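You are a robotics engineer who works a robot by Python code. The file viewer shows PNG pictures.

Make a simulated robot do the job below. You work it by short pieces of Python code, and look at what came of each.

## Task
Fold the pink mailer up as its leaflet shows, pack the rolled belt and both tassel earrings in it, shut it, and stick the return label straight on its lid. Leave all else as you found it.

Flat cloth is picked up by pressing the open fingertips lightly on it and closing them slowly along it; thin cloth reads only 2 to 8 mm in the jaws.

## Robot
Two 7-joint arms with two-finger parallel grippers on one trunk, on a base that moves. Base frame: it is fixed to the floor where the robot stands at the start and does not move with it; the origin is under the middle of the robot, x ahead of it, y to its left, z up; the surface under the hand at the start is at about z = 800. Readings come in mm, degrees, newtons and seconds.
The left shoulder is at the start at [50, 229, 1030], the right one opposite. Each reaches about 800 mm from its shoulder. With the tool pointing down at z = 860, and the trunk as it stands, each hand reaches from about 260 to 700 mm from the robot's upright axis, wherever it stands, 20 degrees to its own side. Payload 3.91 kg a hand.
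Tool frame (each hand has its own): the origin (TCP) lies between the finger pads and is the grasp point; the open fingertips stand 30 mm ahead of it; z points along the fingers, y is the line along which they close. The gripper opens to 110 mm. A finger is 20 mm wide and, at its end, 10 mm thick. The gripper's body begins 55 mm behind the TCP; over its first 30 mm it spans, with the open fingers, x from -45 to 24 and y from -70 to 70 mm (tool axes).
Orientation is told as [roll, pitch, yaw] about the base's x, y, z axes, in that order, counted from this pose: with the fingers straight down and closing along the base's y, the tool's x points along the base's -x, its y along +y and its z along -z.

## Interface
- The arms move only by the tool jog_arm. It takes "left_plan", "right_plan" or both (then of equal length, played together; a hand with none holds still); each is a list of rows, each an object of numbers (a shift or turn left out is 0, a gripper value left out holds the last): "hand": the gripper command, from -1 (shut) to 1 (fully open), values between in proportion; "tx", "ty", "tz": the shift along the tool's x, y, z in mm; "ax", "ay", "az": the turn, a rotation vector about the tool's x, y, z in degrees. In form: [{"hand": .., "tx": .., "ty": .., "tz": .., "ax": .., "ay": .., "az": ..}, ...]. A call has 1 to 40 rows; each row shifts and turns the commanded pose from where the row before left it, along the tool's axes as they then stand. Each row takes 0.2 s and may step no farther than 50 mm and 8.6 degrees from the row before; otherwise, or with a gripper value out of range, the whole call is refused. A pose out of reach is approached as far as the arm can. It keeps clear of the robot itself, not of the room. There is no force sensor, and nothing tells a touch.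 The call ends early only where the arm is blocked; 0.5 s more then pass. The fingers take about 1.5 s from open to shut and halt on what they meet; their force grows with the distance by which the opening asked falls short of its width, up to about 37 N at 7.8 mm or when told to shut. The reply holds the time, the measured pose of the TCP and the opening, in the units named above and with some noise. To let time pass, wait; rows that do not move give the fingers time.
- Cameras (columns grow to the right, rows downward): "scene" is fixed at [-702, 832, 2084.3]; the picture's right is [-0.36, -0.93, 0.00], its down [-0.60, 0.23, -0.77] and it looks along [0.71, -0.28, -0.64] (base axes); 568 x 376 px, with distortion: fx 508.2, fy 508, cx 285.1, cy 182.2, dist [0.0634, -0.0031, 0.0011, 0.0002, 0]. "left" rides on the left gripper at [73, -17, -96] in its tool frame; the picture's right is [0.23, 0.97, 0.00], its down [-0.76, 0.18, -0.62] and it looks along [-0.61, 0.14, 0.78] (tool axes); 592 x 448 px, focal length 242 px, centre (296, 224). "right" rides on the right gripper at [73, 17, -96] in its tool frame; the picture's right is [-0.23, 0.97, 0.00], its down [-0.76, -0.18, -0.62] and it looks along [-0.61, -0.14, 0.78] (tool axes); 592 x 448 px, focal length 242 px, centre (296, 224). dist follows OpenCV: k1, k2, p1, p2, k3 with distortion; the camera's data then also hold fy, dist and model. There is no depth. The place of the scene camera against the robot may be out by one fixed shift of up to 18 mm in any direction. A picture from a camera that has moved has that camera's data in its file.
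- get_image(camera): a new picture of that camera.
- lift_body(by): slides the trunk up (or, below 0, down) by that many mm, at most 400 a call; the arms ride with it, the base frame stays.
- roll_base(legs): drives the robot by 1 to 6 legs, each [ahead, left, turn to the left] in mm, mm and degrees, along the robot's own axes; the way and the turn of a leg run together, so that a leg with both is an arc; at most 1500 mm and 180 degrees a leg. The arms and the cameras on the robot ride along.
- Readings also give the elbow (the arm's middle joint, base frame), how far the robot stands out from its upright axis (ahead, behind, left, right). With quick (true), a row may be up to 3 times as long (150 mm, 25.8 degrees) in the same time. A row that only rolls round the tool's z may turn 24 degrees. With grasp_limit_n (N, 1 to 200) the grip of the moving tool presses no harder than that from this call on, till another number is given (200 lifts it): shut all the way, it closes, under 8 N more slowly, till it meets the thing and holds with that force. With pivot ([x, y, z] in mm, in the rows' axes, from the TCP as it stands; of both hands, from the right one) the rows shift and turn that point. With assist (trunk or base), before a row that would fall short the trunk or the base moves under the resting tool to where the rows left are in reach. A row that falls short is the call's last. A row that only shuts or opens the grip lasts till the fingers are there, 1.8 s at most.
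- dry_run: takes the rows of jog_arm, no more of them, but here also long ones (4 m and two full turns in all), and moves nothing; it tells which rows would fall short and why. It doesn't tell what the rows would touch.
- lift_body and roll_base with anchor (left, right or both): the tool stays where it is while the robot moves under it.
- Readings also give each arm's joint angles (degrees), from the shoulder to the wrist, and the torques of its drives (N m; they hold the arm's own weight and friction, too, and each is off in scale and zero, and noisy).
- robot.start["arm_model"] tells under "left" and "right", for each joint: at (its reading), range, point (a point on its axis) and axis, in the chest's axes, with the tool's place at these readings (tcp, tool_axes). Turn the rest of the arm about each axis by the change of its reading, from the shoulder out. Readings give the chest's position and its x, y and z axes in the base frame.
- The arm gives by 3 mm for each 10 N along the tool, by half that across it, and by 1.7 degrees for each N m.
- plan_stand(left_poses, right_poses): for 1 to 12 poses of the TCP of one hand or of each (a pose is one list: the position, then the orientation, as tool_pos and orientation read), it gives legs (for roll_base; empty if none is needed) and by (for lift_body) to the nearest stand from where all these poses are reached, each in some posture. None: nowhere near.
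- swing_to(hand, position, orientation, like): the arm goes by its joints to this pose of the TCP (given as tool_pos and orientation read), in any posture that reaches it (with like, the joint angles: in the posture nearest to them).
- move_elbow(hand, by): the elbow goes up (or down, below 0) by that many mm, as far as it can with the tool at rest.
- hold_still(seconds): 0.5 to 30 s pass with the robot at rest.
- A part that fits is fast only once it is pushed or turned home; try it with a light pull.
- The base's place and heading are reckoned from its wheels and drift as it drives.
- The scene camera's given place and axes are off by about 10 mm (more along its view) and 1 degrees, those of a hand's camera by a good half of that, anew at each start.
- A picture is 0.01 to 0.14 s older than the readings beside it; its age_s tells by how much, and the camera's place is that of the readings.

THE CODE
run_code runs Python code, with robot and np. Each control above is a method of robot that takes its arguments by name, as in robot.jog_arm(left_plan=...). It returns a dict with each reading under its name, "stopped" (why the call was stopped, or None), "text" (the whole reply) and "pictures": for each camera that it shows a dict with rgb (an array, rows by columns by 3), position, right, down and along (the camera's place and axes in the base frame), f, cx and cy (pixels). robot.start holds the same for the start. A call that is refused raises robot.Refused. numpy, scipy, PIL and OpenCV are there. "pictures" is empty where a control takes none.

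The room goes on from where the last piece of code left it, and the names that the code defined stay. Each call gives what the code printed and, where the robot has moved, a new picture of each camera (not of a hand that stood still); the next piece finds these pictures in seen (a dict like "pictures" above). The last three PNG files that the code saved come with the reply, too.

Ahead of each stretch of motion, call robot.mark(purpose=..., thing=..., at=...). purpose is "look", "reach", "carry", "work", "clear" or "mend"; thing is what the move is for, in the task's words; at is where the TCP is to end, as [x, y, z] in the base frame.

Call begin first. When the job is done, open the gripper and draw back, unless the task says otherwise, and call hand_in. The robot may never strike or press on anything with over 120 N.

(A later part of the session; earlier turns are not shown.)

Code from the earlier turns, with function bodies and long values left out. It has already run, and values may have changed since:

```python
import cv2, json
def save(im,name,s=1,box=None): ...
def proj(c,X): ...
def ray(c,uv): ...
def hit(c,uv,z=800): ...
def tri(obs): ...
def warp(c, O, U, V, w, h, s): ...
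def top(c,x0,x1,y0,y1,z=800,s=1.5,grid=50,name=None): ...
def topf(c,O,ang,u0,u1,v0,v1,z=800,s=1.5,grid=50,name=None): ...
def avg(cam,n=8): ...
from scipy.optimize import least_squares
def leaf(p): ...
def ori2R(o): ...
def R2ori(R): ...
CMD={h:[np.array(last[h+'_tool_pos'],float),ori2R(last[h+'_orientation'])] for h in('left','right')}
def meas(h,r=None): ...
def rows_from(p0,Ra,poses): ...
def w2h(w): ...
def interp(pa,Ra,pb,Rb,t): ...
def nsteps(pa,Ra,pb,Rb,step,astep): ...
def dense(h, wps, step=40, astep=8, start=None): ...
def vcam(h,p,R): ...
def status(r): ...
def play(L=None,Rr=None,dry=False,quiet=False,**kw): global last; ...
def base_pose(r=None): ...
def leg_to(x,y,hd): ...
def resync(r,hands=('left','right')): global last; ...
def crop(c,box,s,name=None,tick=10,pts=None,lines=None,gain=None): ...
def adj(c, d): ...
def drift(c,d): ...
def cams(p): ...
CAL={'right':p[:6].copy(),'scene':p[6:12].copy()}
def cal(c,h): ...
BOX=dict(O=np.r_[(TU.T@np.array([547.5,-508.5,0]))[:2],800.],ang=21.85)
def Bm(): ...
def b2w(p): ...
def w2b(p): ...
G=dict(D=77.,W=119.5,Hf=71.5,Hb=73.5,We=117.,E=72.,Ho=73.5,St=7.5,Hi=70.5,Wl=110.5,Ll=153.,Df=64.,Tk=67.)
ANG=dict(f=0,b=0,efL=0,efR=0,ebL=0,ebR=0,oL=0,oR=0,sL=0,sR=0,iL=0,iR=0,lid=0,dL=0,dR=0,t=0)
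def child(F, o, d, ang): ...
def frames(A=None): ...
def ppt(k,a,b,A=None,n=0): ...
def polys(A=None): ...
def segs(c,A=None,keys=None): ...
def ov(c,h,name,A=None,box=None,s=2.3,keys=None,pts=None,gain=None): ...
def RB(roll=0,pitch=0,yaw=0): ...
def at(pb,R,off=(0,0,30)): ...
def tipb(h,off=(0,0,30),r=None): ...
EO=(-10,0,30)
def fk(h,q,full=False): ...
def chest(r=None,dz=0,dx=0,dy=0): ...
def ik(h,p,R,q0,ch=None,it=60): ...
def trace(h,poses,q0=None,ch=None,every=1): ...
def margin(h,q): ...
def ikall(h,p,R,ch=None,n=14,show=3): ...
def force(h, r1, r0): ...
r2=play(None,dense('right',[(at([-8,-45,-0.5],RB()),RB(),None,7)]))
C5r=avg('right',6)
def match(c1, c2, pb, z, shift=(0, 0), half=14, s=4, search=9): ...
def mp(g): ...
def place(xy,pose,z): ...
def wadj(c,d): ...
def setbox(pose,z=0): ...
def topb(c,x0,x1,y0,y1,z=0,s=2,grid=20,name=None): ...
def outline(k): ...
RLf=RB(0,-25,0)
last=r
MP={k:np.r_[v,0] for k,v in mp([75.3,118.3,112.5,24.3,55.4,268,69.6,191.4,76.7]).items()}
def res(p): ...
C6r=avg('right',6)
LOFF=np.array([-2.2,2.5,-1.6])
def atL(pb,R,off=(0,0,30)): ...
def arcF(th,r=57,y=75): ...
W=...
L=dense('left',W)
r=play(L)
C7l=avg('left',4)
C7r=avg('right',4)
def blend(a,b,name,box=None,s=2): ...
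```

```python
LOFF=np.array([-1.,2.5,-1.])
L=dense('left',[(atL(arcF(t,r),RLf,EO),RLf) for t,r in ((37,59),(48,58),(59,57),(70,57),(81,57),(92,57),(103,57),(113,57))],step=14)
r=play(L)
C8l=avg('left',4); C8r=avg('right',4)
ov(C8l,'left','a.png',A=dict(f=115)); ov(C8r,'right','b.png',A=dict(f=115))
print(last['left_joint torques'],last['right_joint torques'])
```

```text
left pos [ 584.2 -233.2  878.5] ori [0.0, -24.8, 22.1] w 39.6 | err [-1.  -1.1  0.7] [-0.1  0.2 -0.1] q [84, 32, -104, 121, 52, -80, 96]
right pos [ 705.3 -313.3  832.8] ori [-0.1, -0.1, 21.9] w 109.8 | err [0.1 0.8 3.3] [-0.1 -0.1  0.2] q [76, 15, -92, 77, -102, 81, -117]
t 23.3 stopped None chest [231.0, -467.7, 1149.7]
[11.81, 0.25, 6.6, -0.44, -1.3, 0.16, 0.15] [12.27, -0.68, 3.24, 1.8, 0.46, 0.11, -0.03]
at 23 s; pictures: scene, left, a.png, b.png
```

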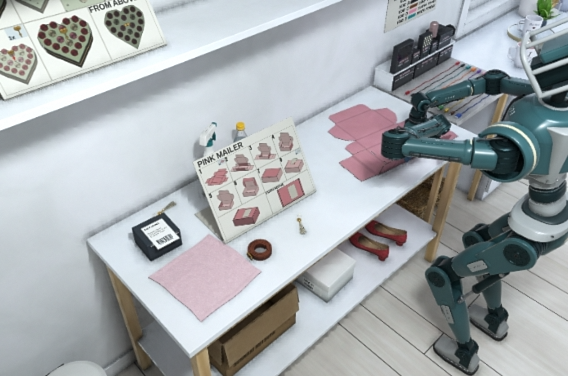

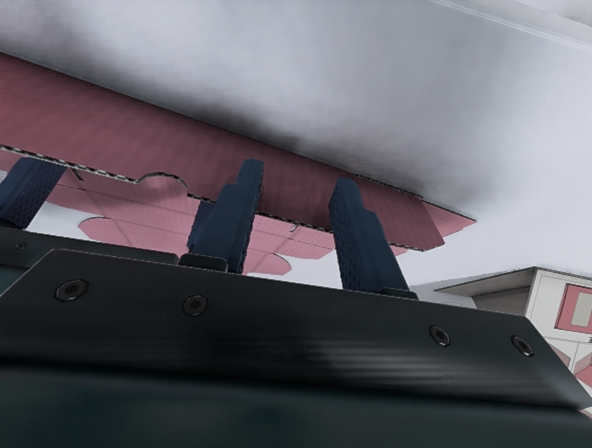

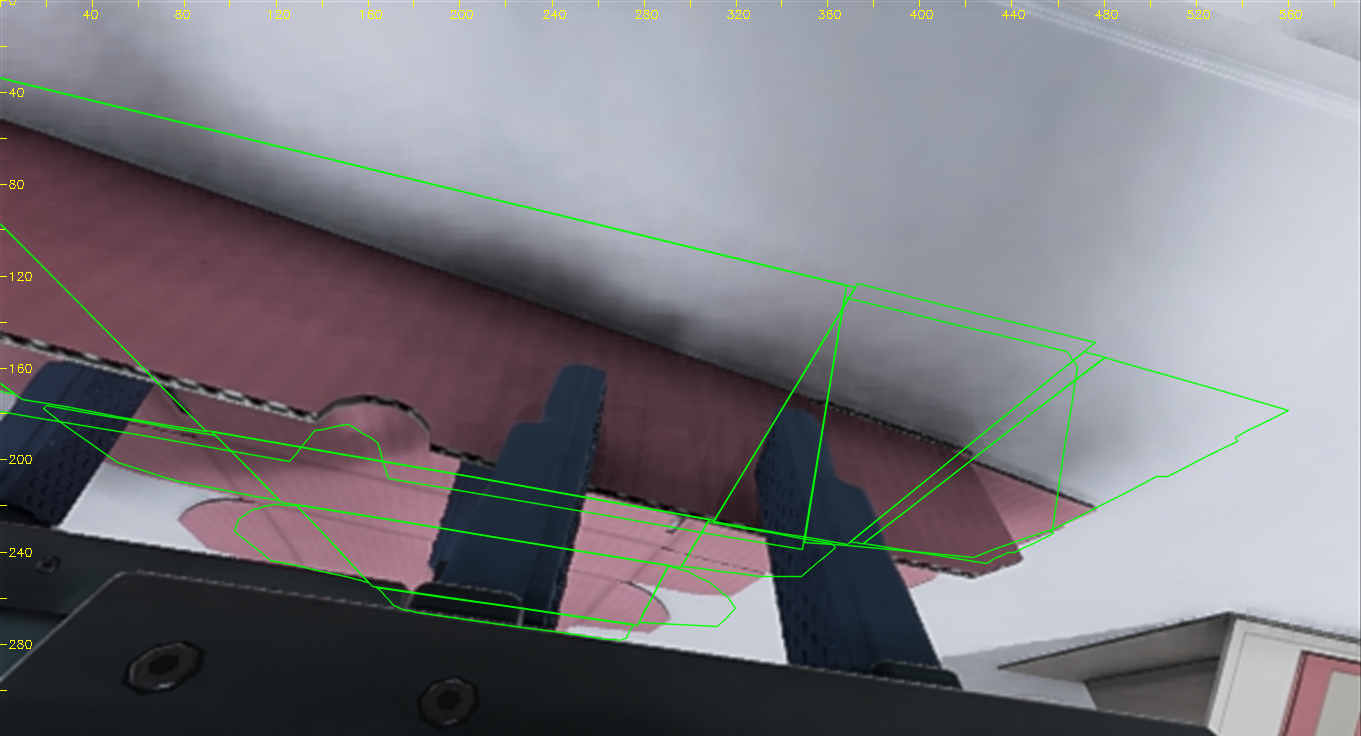

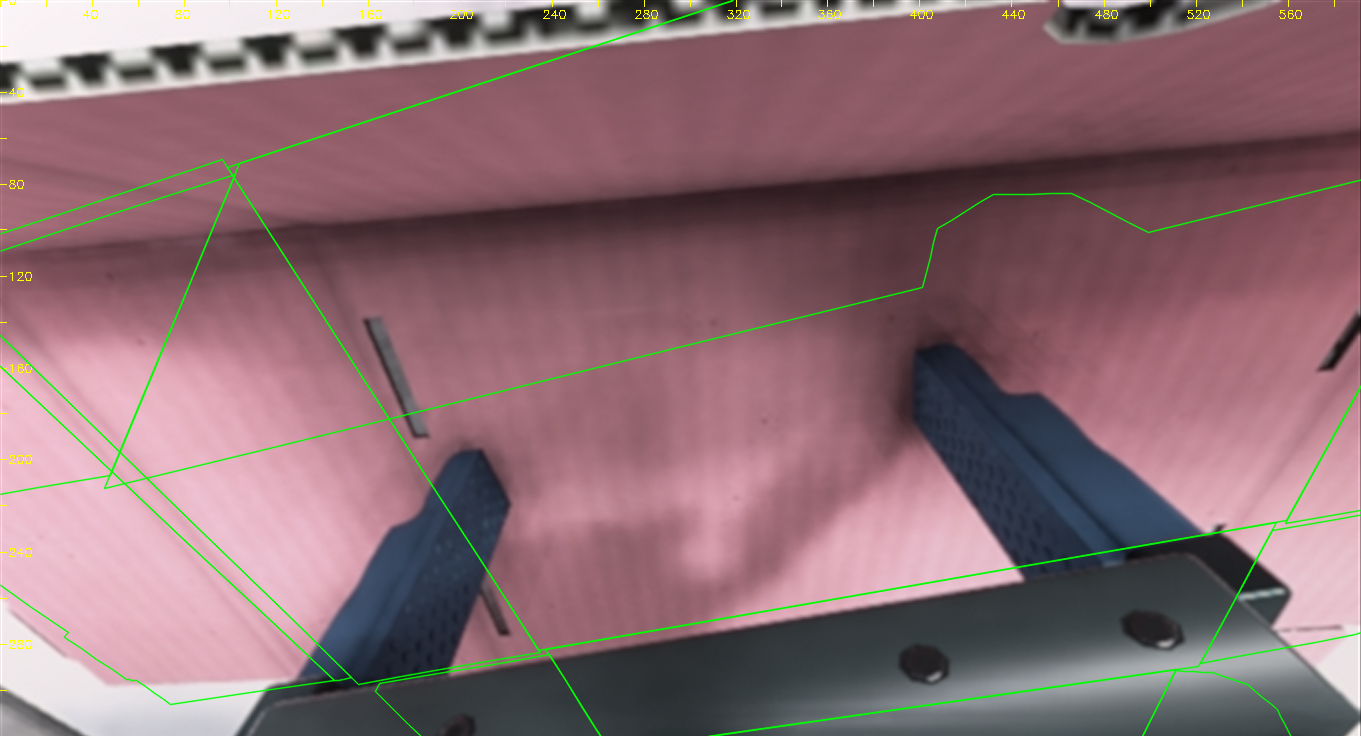

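```python
def mpt(k,A=None):
    if isinstance(k,str): return MP[k]
    return ppt(k[0],k[1],k[2],A,k[3] if len(k)>3 else 0)
def fit(views,free=(),pose=True,apply=True,sig=0.8):
    # views: (cam raw, hand, {key or (panel,a,b[,n]): pixel})
    n=len(free)
    def res(p):
        A=dict(zip(free,p[3:3+n])); r=[]
        for i,(C,h,O) in enumerate(views):
            d=p[3+n+3*i:6+n+3*i]; c=wadj(cal(C,h),np.r_[d,0,0,0]); r+=list(d/(1.0 if h!='scene' else 3))
            for k,uv in O.items():
                X=mpt(k,A); r+=list((proj(c,place(X,p[:3],X[2]))-np.array(uv))/sig)
        r+=list(p[:3]/(np.array([50,50,20]) if pose else 0.05))+[(p[3+i]-ANG[k])/60 for i,k in enumerate(free)]
        return np.array(r)
    s=least_squares(res,np.r_[0,0,0,[ANG[k] for k in free],np.zeros(3*len(views))],loss='soft_l1'); p=s.x
    sd=np.sqrt(np.diag(np.linalg.inv(s.jac.T@s.jac)))
    print('pose',p[:3].round(1),'+-',sd[:3].round(1),{k:'%.1f+-%.1f'%(p[3+i],sd[3+i]) for i,k in enumerate(free)},'cam',(p[3+n:].reshape(-1,3)@Bm()).round(1).tolist()); print('res',s.fun.round(1))
    if apply:
        setbox(p[:3]); ANG.update(dict(zip(free,p[3:3+n])))
    return p
MP['dR1']=np.array([212,-170.5,0])
ANG['f']=75
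fit([(C8r,'right',{'sRF1':(161.7,138.3),'sRF2':(183,190),'sRB2':(219,275.7),'riB':(46.5,297.8),'sLF2':(576.5,160.9),('f',-11,72):(461.7,18.3)}),
     (C8l,'left',{'liF':(476.5,221),'dL1':(290.4,267.4),'dR1':(77.4,226),('efL',54.2,72):(444.3,241.3)})],free=('f',))
ov(C8l,'left','a.png'); ov(C8r,'right','b.png'); print(BOX,tipb('right'),tipb('left',EO))
```

```text
pose [29.8 -4.5 -9.5] +- [1.5 2.2 0.1] {'f': '76.2+-0.2'} cam [[-0.2, 2.1, 0.5], [0.2, -2.1, 2.8]]
res [-1.   1.9  0.5 -0.2 -0.3  0.6  0.3  1.1  1.2 -0.1  0.5 -0.3 -0.3  0.  -0.2  1.  -1.9  2.8  0.5 -0.5  1.   0.7 -1.3 -1.4 -3.2  6.7  0.6 -0.1 -0.5  0. ]
{'O': array([ 714.00969904, -268.13015485,  803.38559049]), 'ang': np.float64(12.70934866640765)} [-18.37385792 -42.19026757  -0.5854991 ] [-97.57331634  66.16752249  52.07560598]
at 23 s; pictures: a.png, b.png
```

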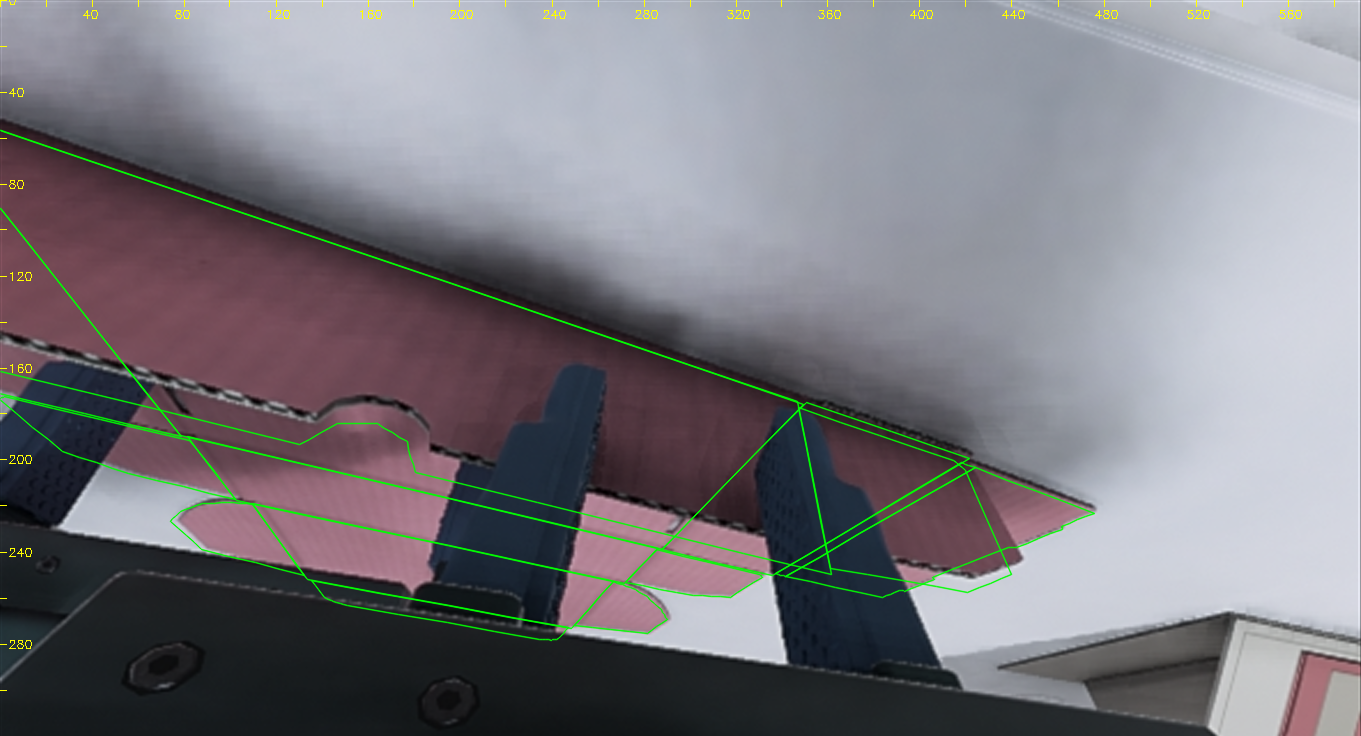

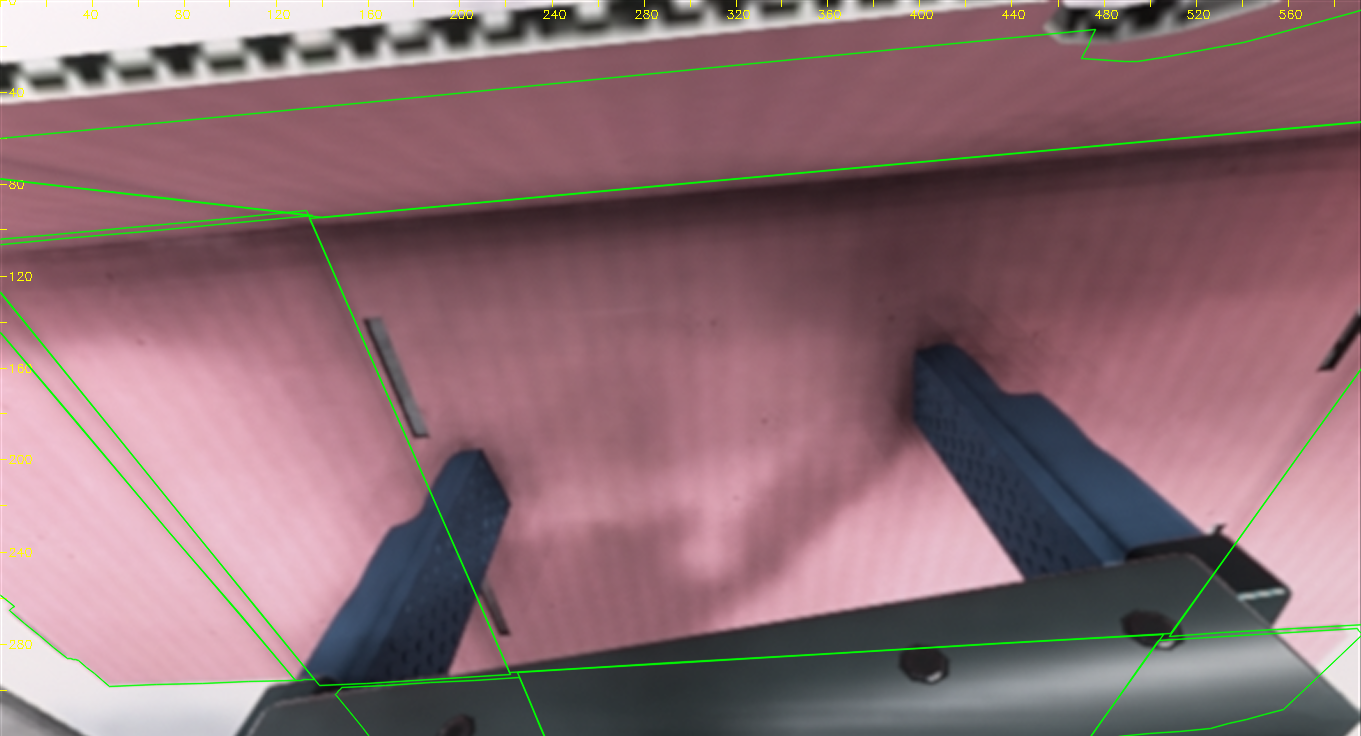

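```python
ct=adj(vcam('right',[0,0,0],np.eye(3)),CAL['right'])
def hitx(c,uv,x): d=ray(c,uv); return c['position']+d*(x-c['position'][0])/d[0]
for nm,uv,x in(('housing',(115,303),24),('housing',(516,241),24),('fing',(412,149),10),('fing',(419,153),10),('step',(436,171),10),('step',(452,171),10),('top',(522,232),10),('carr',(532,232),12),('carr',(561,257),12),('step',(183,223),10),('step',(170,229),10),('top',(130,294),10)):
    print(nm,hitx(ct,uv,x).round(1))
fit([(C8r,'right',{'sRF1':(161.7,138.3),'sRF2':(183,190),'sRB2':(219,275.7),'riB':(46.5,297.8),'sLF2':(576.5,160.9)}),
     (C8l,'left',{'liF':(476.5,221),'dL1':(290.4,267.4),'dR1':(77.4,226),('efL',54.2,72):(444.3,241.3),('f',11,72):(187,197),('f',-11,72):(137,184.5)})],free=('f',))
ov(C8l,'left','a.png'); crop(C8l,(0,130,200,290),6.5,'b.png',gain=1.3)
```

```text
housing [ 24.  -53.9 -54. ]
housing [ 24.   52.4 -55.9]
fing [10.  62.2 29. ]
fing [10.  63.4 22.8]
step [10.  62.6  2.6]
step [10.  68.1 -0.1]
top [ 10.   67.9 -41.2]
carr [ 12.   68.3 -43.6]
carr [ 12.   68.  -53.5]
step [ 10.  -62.3   4. ]
step [ 10.  -68.5   0.9]
top [ 10.  -68.4 -38.6]
pose [0.5 0.1 0. ] +- [1.  2.5 0.1] {'f': '73.0+-0.7'} cam [[0.0, 2.2, 0.5], [-0.0, -2.2, 2.5]]
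res [-0.5  2.1  0.5 -0.4 -0.4  0.5  0.2  1.1  1.1 -0.   0.5 -0.1 -0.7  0.5 -2.1  2.5 -0.3  0.3  0.9  1.  -0.7 -0.8 -0.2  4.8 -0.  -0.1 -0.1 -0.4  0.   0.   0.
 -0.1]
at 23 s; pictures: a.png, b.png
```

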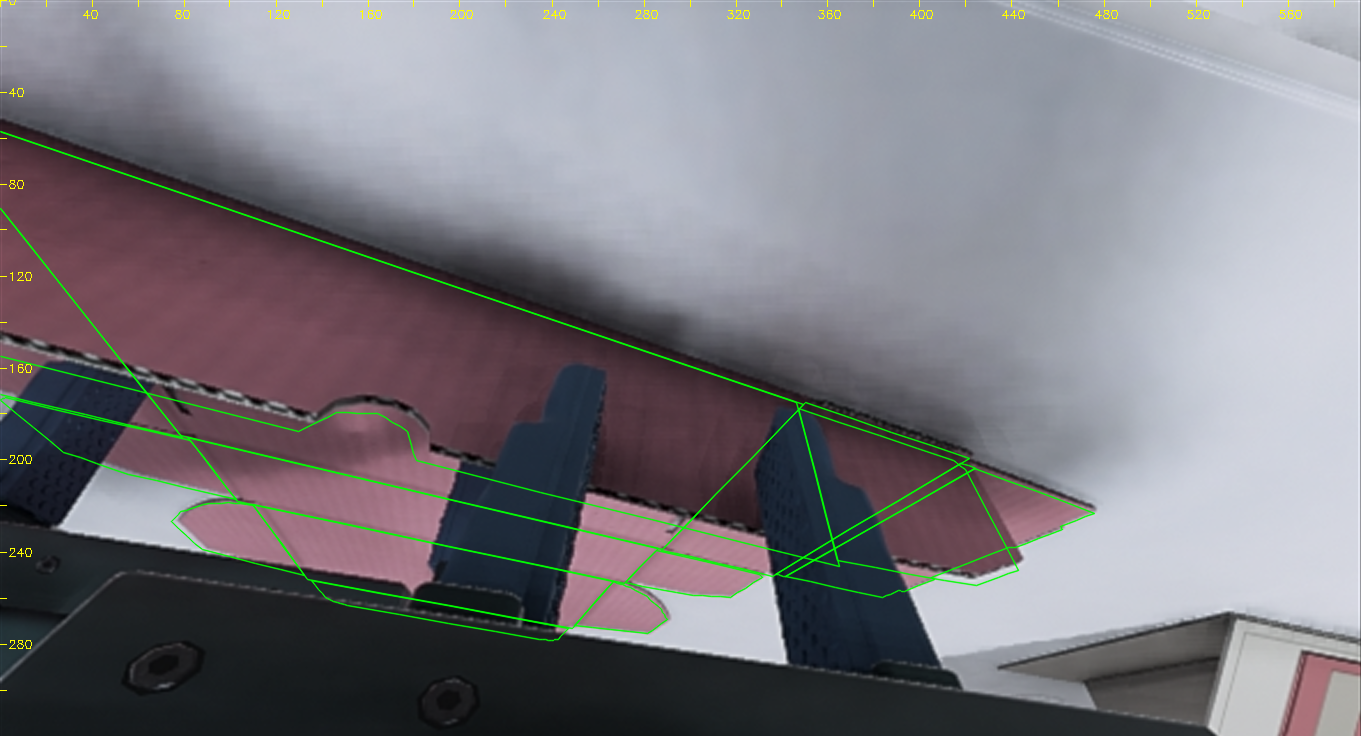

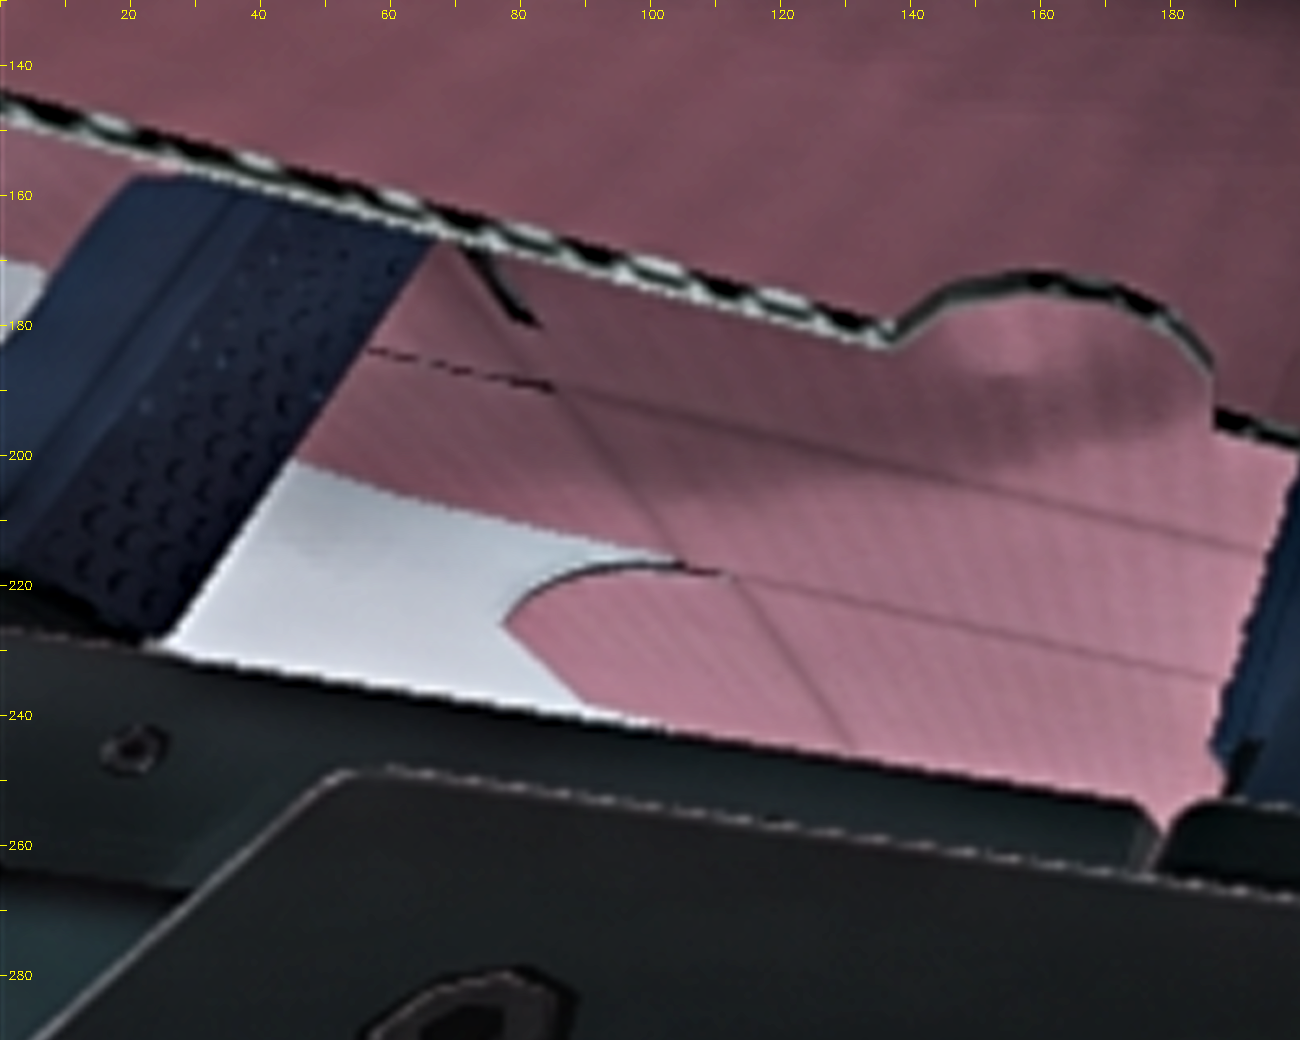

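```python
LOFF=np.array([0.,4.,-2.])
LW=-(Bm()@LOFF)
def cal(c,h):
    o=adj(c,CAL[h])
    if h=='left': o['position']=o['position']+LW
    return o
def tipb(h,off=(0,0,30),r=None):
    p,R=meas(h,r); return w2b(p+R@np.array(off,float)+(LW if h=='left' else 0))
def cmdb(h,off=(0,0,30)):
    p,R=CMD[h]; return w2b(p+R@np.array(off,float)+(LW if h=='left' else 0))
def atL(pb,R,off=(0,0,30)): return at(pb,R,off)-LW
AT={'left':atL,'right':at}
def hboxes(h,w):
    sg=-1 if h=='left' else 1; B=[]
    for s in(1,-1):
        B+=[((0,s*(w/2+5),16),(10,5,14)),((0,s*(w/2+7),-26),(10,7,29))]
    B+=[((-10.5,0,-70),(34.5,55,15)),((-5,0,-105),(40,52,20)),((0,0,-175),(38,38,52)),((78,17*sg,-104),(19,18,19)),((45,17*sg*0.5,-100),(22,14,12))]
    return [(np.array(c,float),np.array(e,float)) for c,e in B]
def hpts(h,w,d=7):
    out=[]
    for c,e in hboxes(h,w):
        g=[np.linspace(-x,x,max(2,int(2*x/d)+1)) for x in e]; Q=np.stack(np.meshgrid(*g),-1).reshape(-1,3)
        out.append(c+Q[(np.abs(np.abs(Q)-e)<1e-6).any(1)])
    return np.vstack(out)
def sdf(h,w,pose,X,skip=0):
    Q=(X-pose[0])@pose[1]; best=[]
    for c,e in hboxes(h,w)[skip:]:
        d=np.abs(Q-c)-e; best.append((np.linalg.norm(np.maximum(d,0),axis=1)+np.minimum(d.max(1),0)).min())
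    i=int(np.argmin(best)); return round(float(best[i]),1),i+skip
def hh(pl,wl,pr,wr): return sdf('right',wr,pr,hpts('left',wl)@pl[1].T+pl[0]+LW)
def ppts(A=None,d=5):
    F=frames(A); out={}
    for k in F:
        o=np.array(outline(k),np.float32); g=np.stack(np.meshgrid(np.arange(o[:,0].min(),o[:,0].max(),d),np.arange(o[:,1].min(),o[:,1].max(),d)),-1).reshape(-1,2)
        g=[x for x in g if cv2.pointPolygonTest(o,(float(x[0]),float(x[1])),False)>=0]
        for i in range(len(o)):
            a,b=o[i],o[(i+1)%len(o)]; g+=list(a+(b-a)*np.linspace(0,1,int(np.linalg.norm(b-a)/3)+2)[:,None])
        PP2[k]=np.array(g)
PP2={}; ppts()
def hp(h,w,pose,A=None,thr=8,skip=0):
    F=frames(A); out={}; pose=(pose[0]+(LW if h=='left' else 0),pose[1])
    for k,(O,a,b,n) in F.items():
        d=sdf(h,w,pose,b2w(O+PP2[k][:,:1]*a+PP2[k][:,1:]*b-n),skip)
        if d[0]<thr: out[k]=d
    z=w2b(hpts(h,w)@pose[1].T+pose[0])[:,2].min()
    if z<thr: out['table']=round(z+2,1)
    return out
RLf=RB(0,-28,0)
for t in(80,100,113): print(t,hh((atL(arcF(t),RLf,EO),RLf),40,CMD['right'],110),hp('right',110,CMD['right'],dict(f=t+2)))
print(cmdb('left',EO),cmdb('right'))
robot.mark(purpose='work',thing='front wall of the pink mailer: fold it up',at=list(atL(arcF(112),RLf,EO)))
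pr=CMD['right'][0]-np.array([0,0,6.])
Rr=dense('right',[(pr,None,None,3)])
L=[(*CMD['left'],None)]*3+dense('left',[(atL(arcF(t,57,y),RLf,EO),RLf) for t,y in ((71,66),(80,69),(88,72),(96,73),(104,73),(112,73))],step=12,astep=5)
r=play(L,Rr)
C9l=avg('left',4); C9r=avg('right',4)
ov(C9l,'left','a.png',A=dict(f=114)); ov(C9r,'right','b.png',A=dict(f=114))
print(last['left_joint torques'],last['right_joint torques'])
```

```text
80 (36.6, 5) {'base': (-2.9, 0), 'table': np.float64(-1.9)}
100 (21.2, 5) {'base': (-2.9, 0), 'table': np.float64(-1.9)}
113 (16.9, 5) {'base': (-2.9, 0), 'f': (6.1, 1), 'table': np.float64(-1.9)}
[-96.69380547  63.03310089  53.46877665] [-19.19244614 -42.94771871  -3.88559049]
left pos [ 620.5 -210.4  877.7] ori [0.1, -27.9, 12.7] w 39.4 | err [-1.9 -0.6  1.7] [0.1 0.1 0. ] q [86, 35, -106, 116, 50, -70, 82]
right pos [ 705.2 -313.3  832.6] ori [-0.1, -0.3, 21.9] w 109.8 | err [0.  0.8 9.1] [ 0.  -0.3  0.2] q [75, 15, -92, 77, -103, 81, -117]
t 25.7 stopped None chest [230.4, -467.7, 1151.1]
[13.27, 0.55, 7.56, -0.28, -1.3, 0.18, 0.07] [6.84, -0.3, 0.0, 0.75, 0.35, -0.4, -0.1]
at 26 s; pictures: scene, left, a.png, b.png
```

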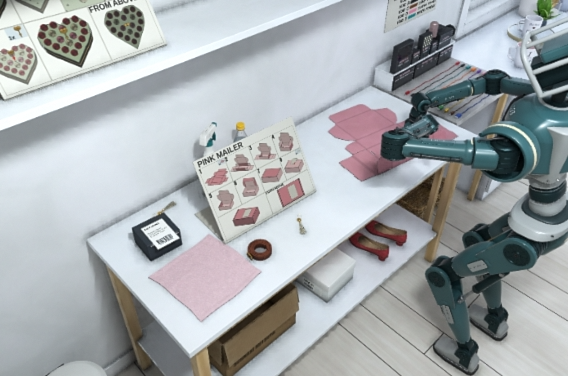

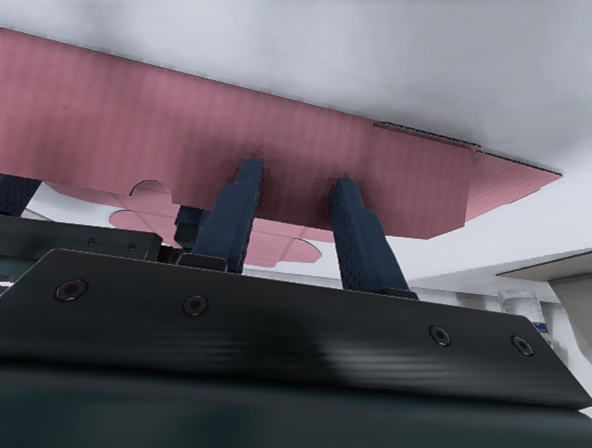

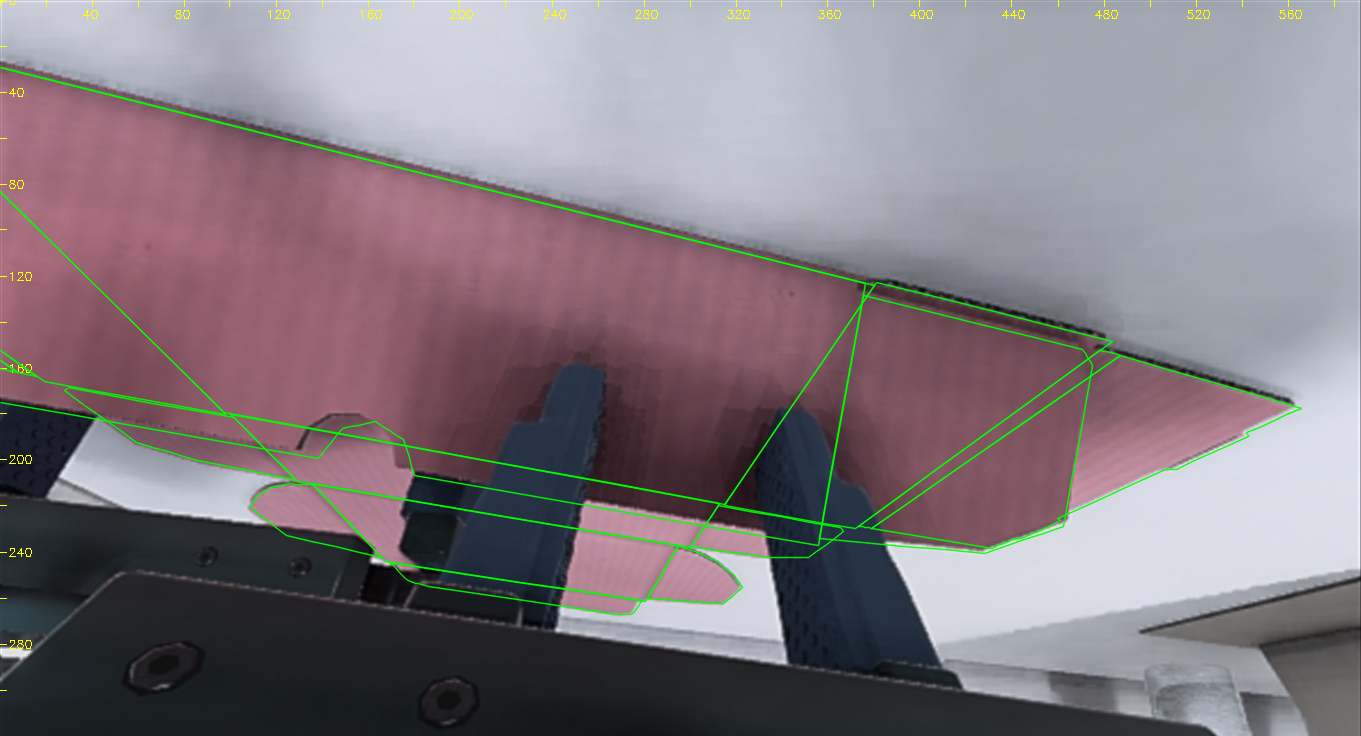

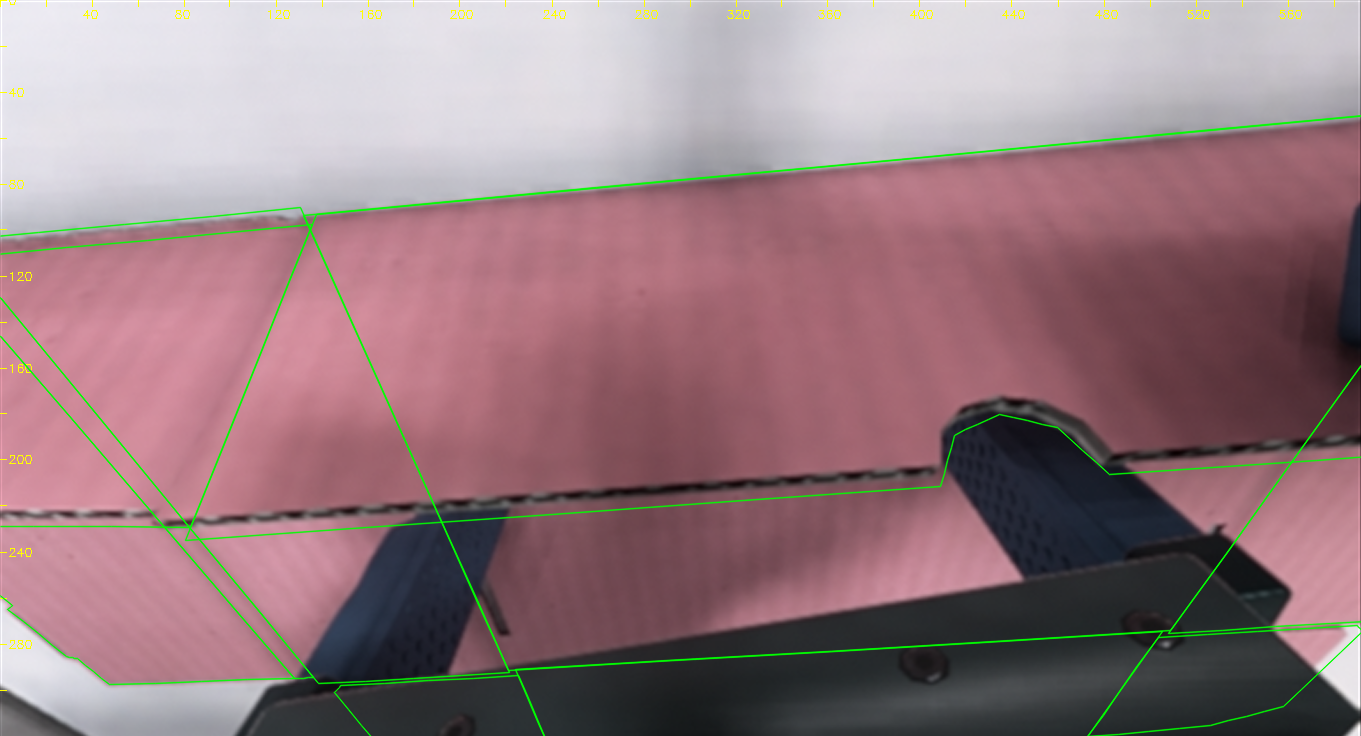

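```python
LOFF=np.array([0.,2.5,-1.8]); LW=-(Bm()@LOFF)
r9=last
robot.mark(purpose='clear',thing='front wall of the pink mailer',at=list(atL(arcF(72,60),RLf,EO)))
r=play(dense('left',[(atL(arcF(t,r_,73),RLf,EO),RLf) for t,r_ in ((100,57),(86,58),(72,60))],step=16))
C10l=avg('left',4); C10r=avg('right',4)
ov(C10l,'left','a.png',A=dict(f=80)); ov(C10r,'right','b.png',A=dict(f=80))
print(last['left_joint torques'],last['right_joint torques'])
```

```text
left pos [ 584.1 -219.8  881.2] ori [0.1, -28.1, 12.7] w 39.4 | err [0.3 0.3 0.8] [ 0.1 -0.1  0. ] q [85, 37, -106, 124, 47, -74, 87]
right pos [ 705.2 -313.3  832.6] ori [-0.1, -0.3, 21.9] w 109.8 | err [0.  0.8 9.1] [ 0.  -0.3  0.2] q [75, 15, -92, 77, -103, 81, -117]
t 27.4 stopped None chest [230.5, -467.6, 1151.1]
[11.57, 0.36, 6.02, -0.01, -0.86, 0.06, 0.03] [6.81, -0.27, 0.0, 0.67, 0.3, -0.4, -0.09]
at 27 s; pictures: scene, left, a.png, b.png
```

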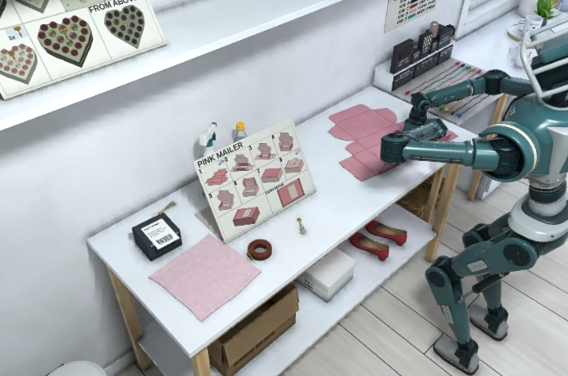

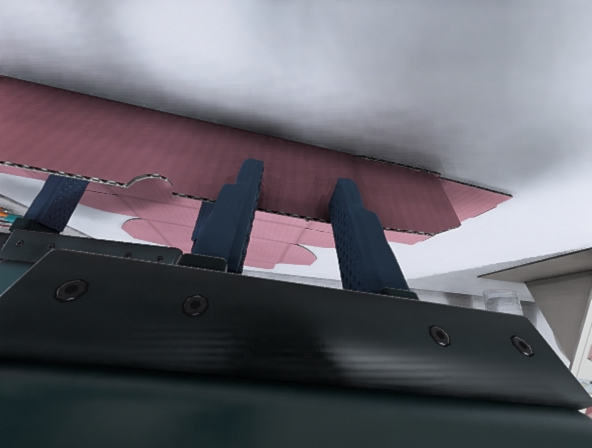

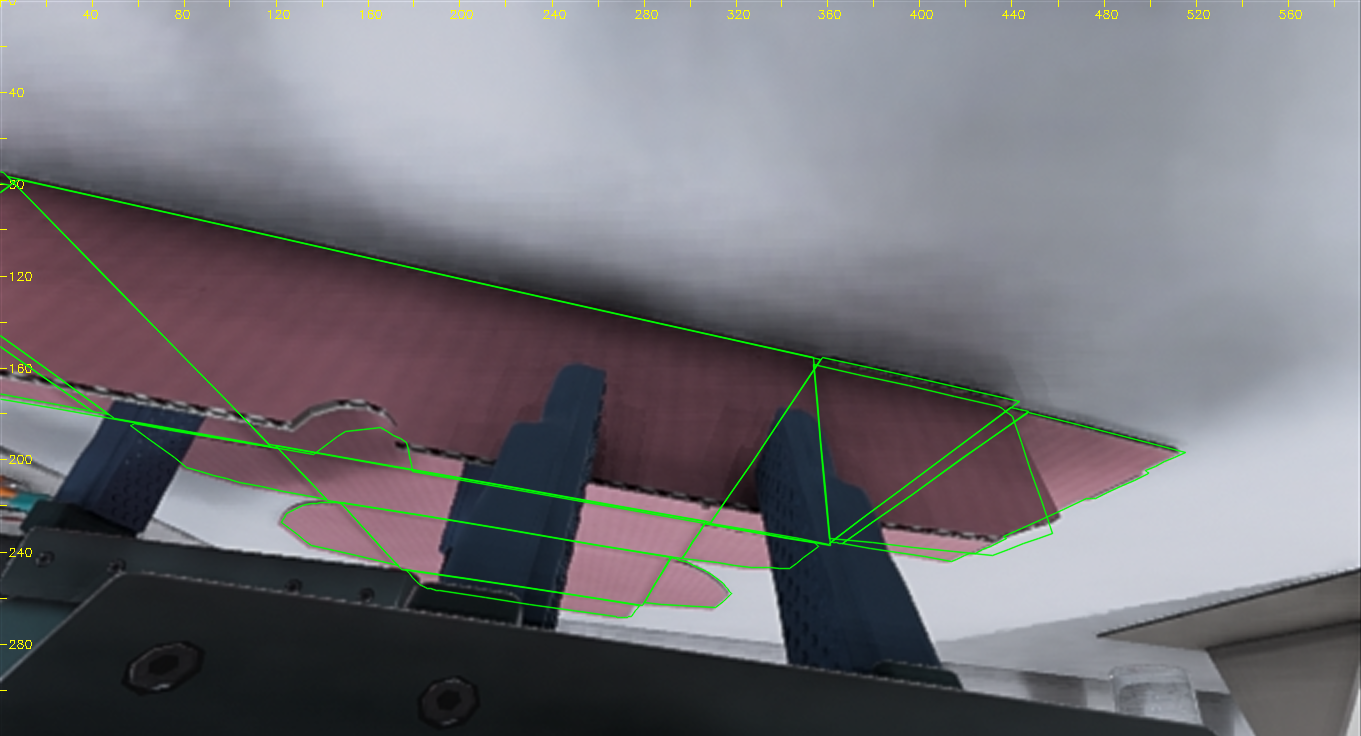

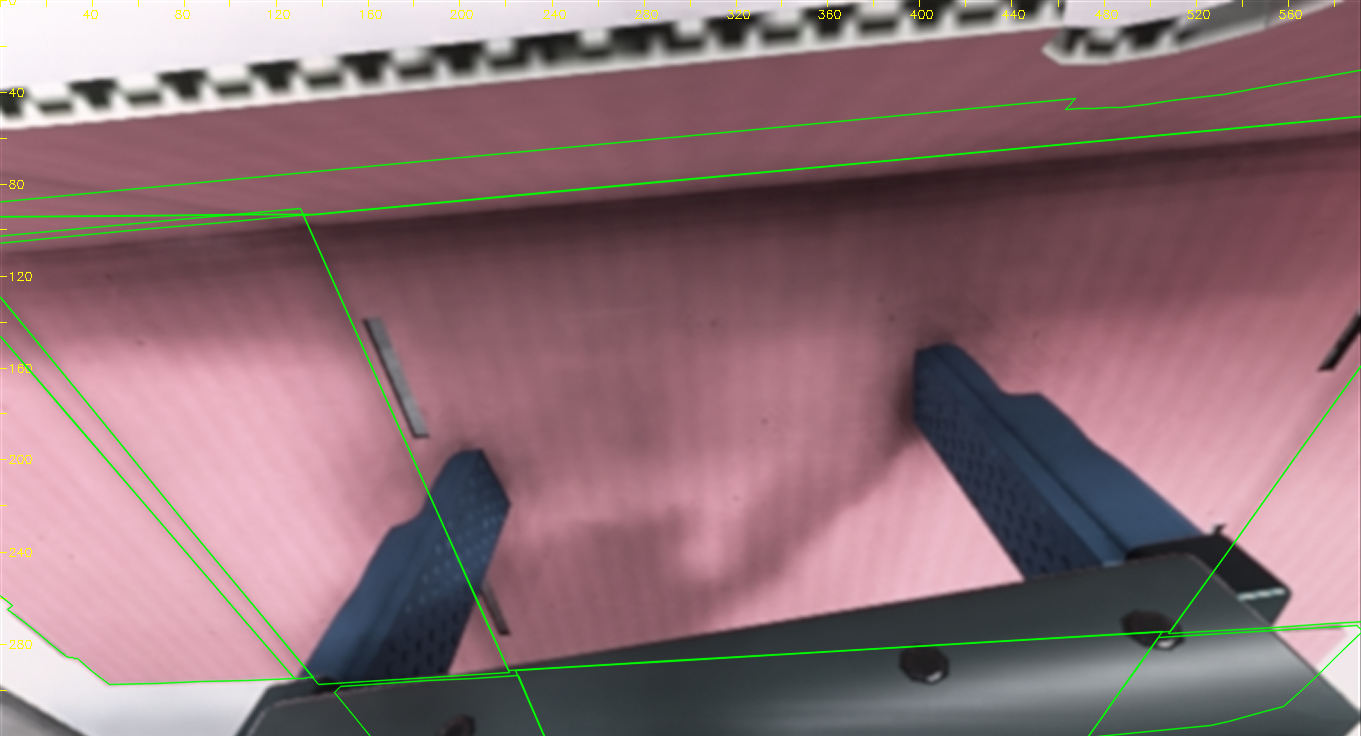

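```python
r10=last
robot.mark(purpose='clear',thing='front wall of the pink mailer',at=list(atL([-140,73,45],RLf,EO)))
r=play(dense('left',[(atL([-140,73,45],RLf,EO),RLf)],step=16))
C11l=avg('left',4); C11r=avg('right',4)
ov(C11l,'left','a.png',A=dict(f=60)); ov(C11r,'right','b.png',A=dict(f=60))
print(last['left_joint torques'],last['right_joint torques'])
```

```text
left pos [ 537.9 -230.9  868.1] ori [0.0, -28.2, 12.7] w 39.4 | err [-1.  -0.7 -0.3] [ 0.  -0.2 -0. ] q [83, 39, -109, 132, 41, -77, 94]
right pos [ 705.2 -313.3  832.6] ori [-0.1, -0.3, 21.9] w 109.8 | err [0.  0.8 9.1] [ 0.  -0.3  0.2] q [76, 15, -92, 77, -102, 81, -117]
t 28.5 stopped None chest [230.2, -467.5, 1148.1]
[9.68, 0.43, 5.23, 1.44, -0.42, 0.03, -0.03] [7.02, -0.66, 0.03, 0.52, 0.22, -0.28, -0.08]
at 29 s; pictures: scene, left, a.png, b.png
```

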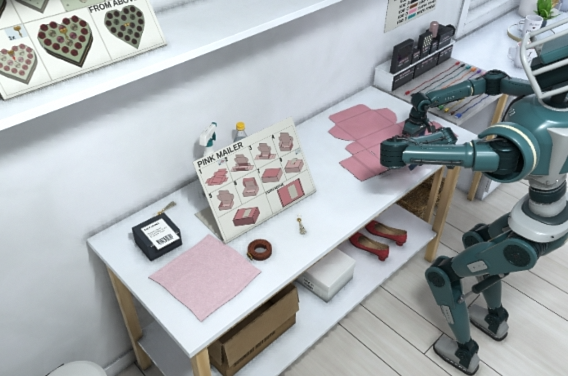

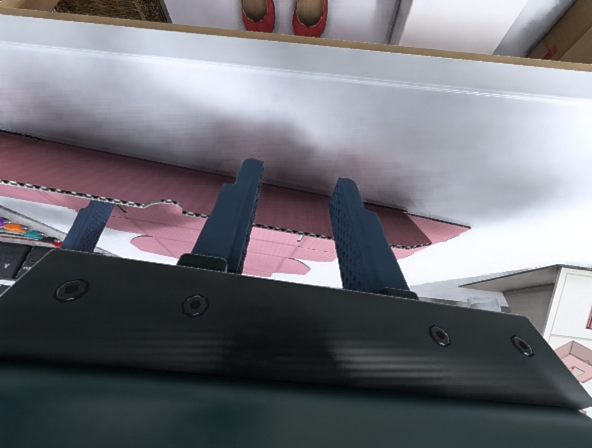

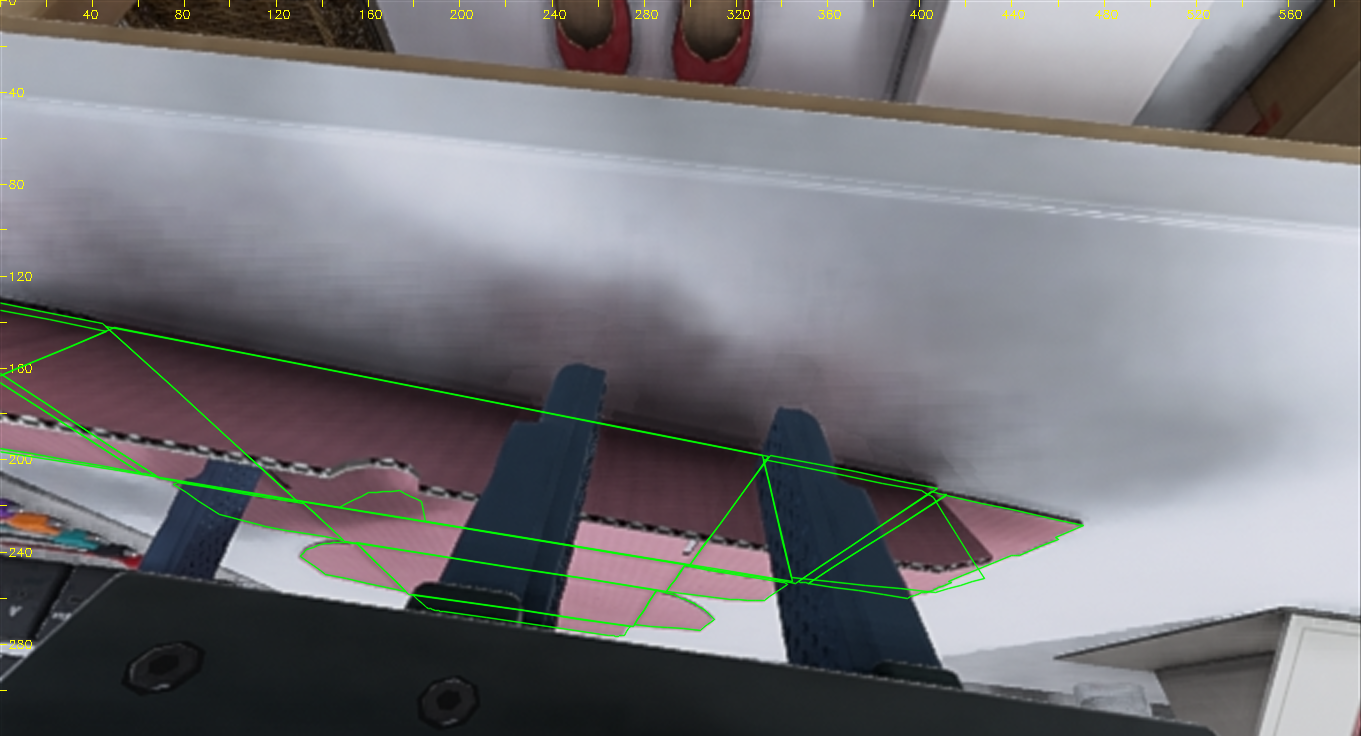

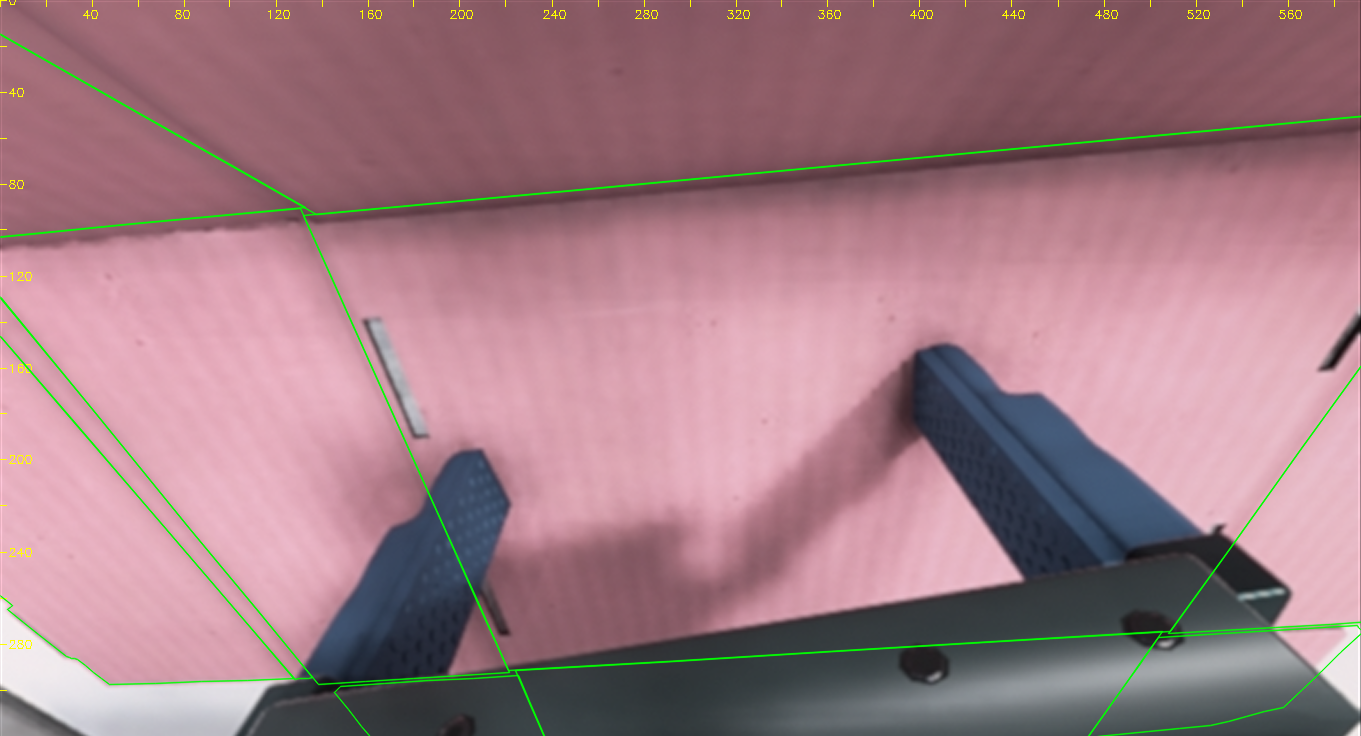

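```python
r11=last
r=robot.hold_still(seconds=6); last=r; print(r['text'])
C12l=avg('left',4); S3=avg('scene',6)
blend(C11l,C12l,'a.png')
ANG['f']=49
fit([(C12l,'left',{'liF':(470.5,227.5),('efL',54.2,72):(431,243.5),('f',11,72):(182,213.5),('f',-11,72):(141,208),'dL1':(309.5,268.5),'dR1':(130.5,242.5)})],free=('f',),pose=False)
crop(cal(S3,'scene'),(380,200,568,376),6,'b.png')
c=cal(S3,'scene'); o,C=chest()
for nm,uv,z in (('toeL',(429,340),40),('toeR',(478,305),40),('heel',(476,372),30),('knee',(427,280),470),('knee',(427,280),550),('leg',(428,262),0)):
    print(nm,(C.T@(hit(c,uv,z)-o)).round())
```

```text
time_s: 34.5
left_tool_pos: [538.3, -230.8, 867.8]
left_orientation: [0.0, -28.1, 12.7]
left_gripper_width: 39.4
left_joint angles: [83.0, 38.9, -108.8, 132.1, 41.1, -77.2, 93.9]
left_joint torques: [10.16, 0.5, 5.2, 1.26, -0.44, -0.14, 0.09]
left_elbow: [359.6, 24.9, 1109.2]
right_tool_pos: [705.2, -313.3, 832.6]
right_orientation: [-0.1, -0.3, 21.9]
right_gripper_width: 109.8
right_joint angles: [75.6, 15.2, -92.0, 77.0, -102.5, 81.2, -116.8]
right_joint torques: [6.89, -0.34, 0.08, 0.53, 0.26, -0.37, -0.11]
right_elbow: [663.3, -605.3, 1071.5]
trunk travel left (down, up): [-370.0, 133.0]
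robot x, y, heading: [230.5, -465.0, 22.2]
stands out: [541.0, 295.0, 475.0, 352.0]
chest position: [230.2, -467.5, 1148.1]
chest axes: [[0.9272, 0.3746, 0.0015], [-0.3746, 0.9272, 0.0], [-0.0014, -0.0006, 1.0]]
pose [-0. -0.  0.] +- [0.  0.1 0.1] {'f': '53.0+-0.7'} cam [[0.4, 1.6, 0.3]]
res [ 0.   1.6  0.3 -0.3  0.3  0.2  0.8 -0.5  0.4  1.8 -1.1  0.6  0.6 -1.2 -1.1 -0.  -0.   0.4  0.1]
toeL [  105.   171. -1108.]
toeR [   56.  -161. -1108.]
heel [ -115.   148. -1118.]
knee [ 160.  240. -678.]
knee [ 133.  305. -598.]
leg [  386.  -248. -1149.]
at 35 s; pictures: scene, a.png, b.png
```

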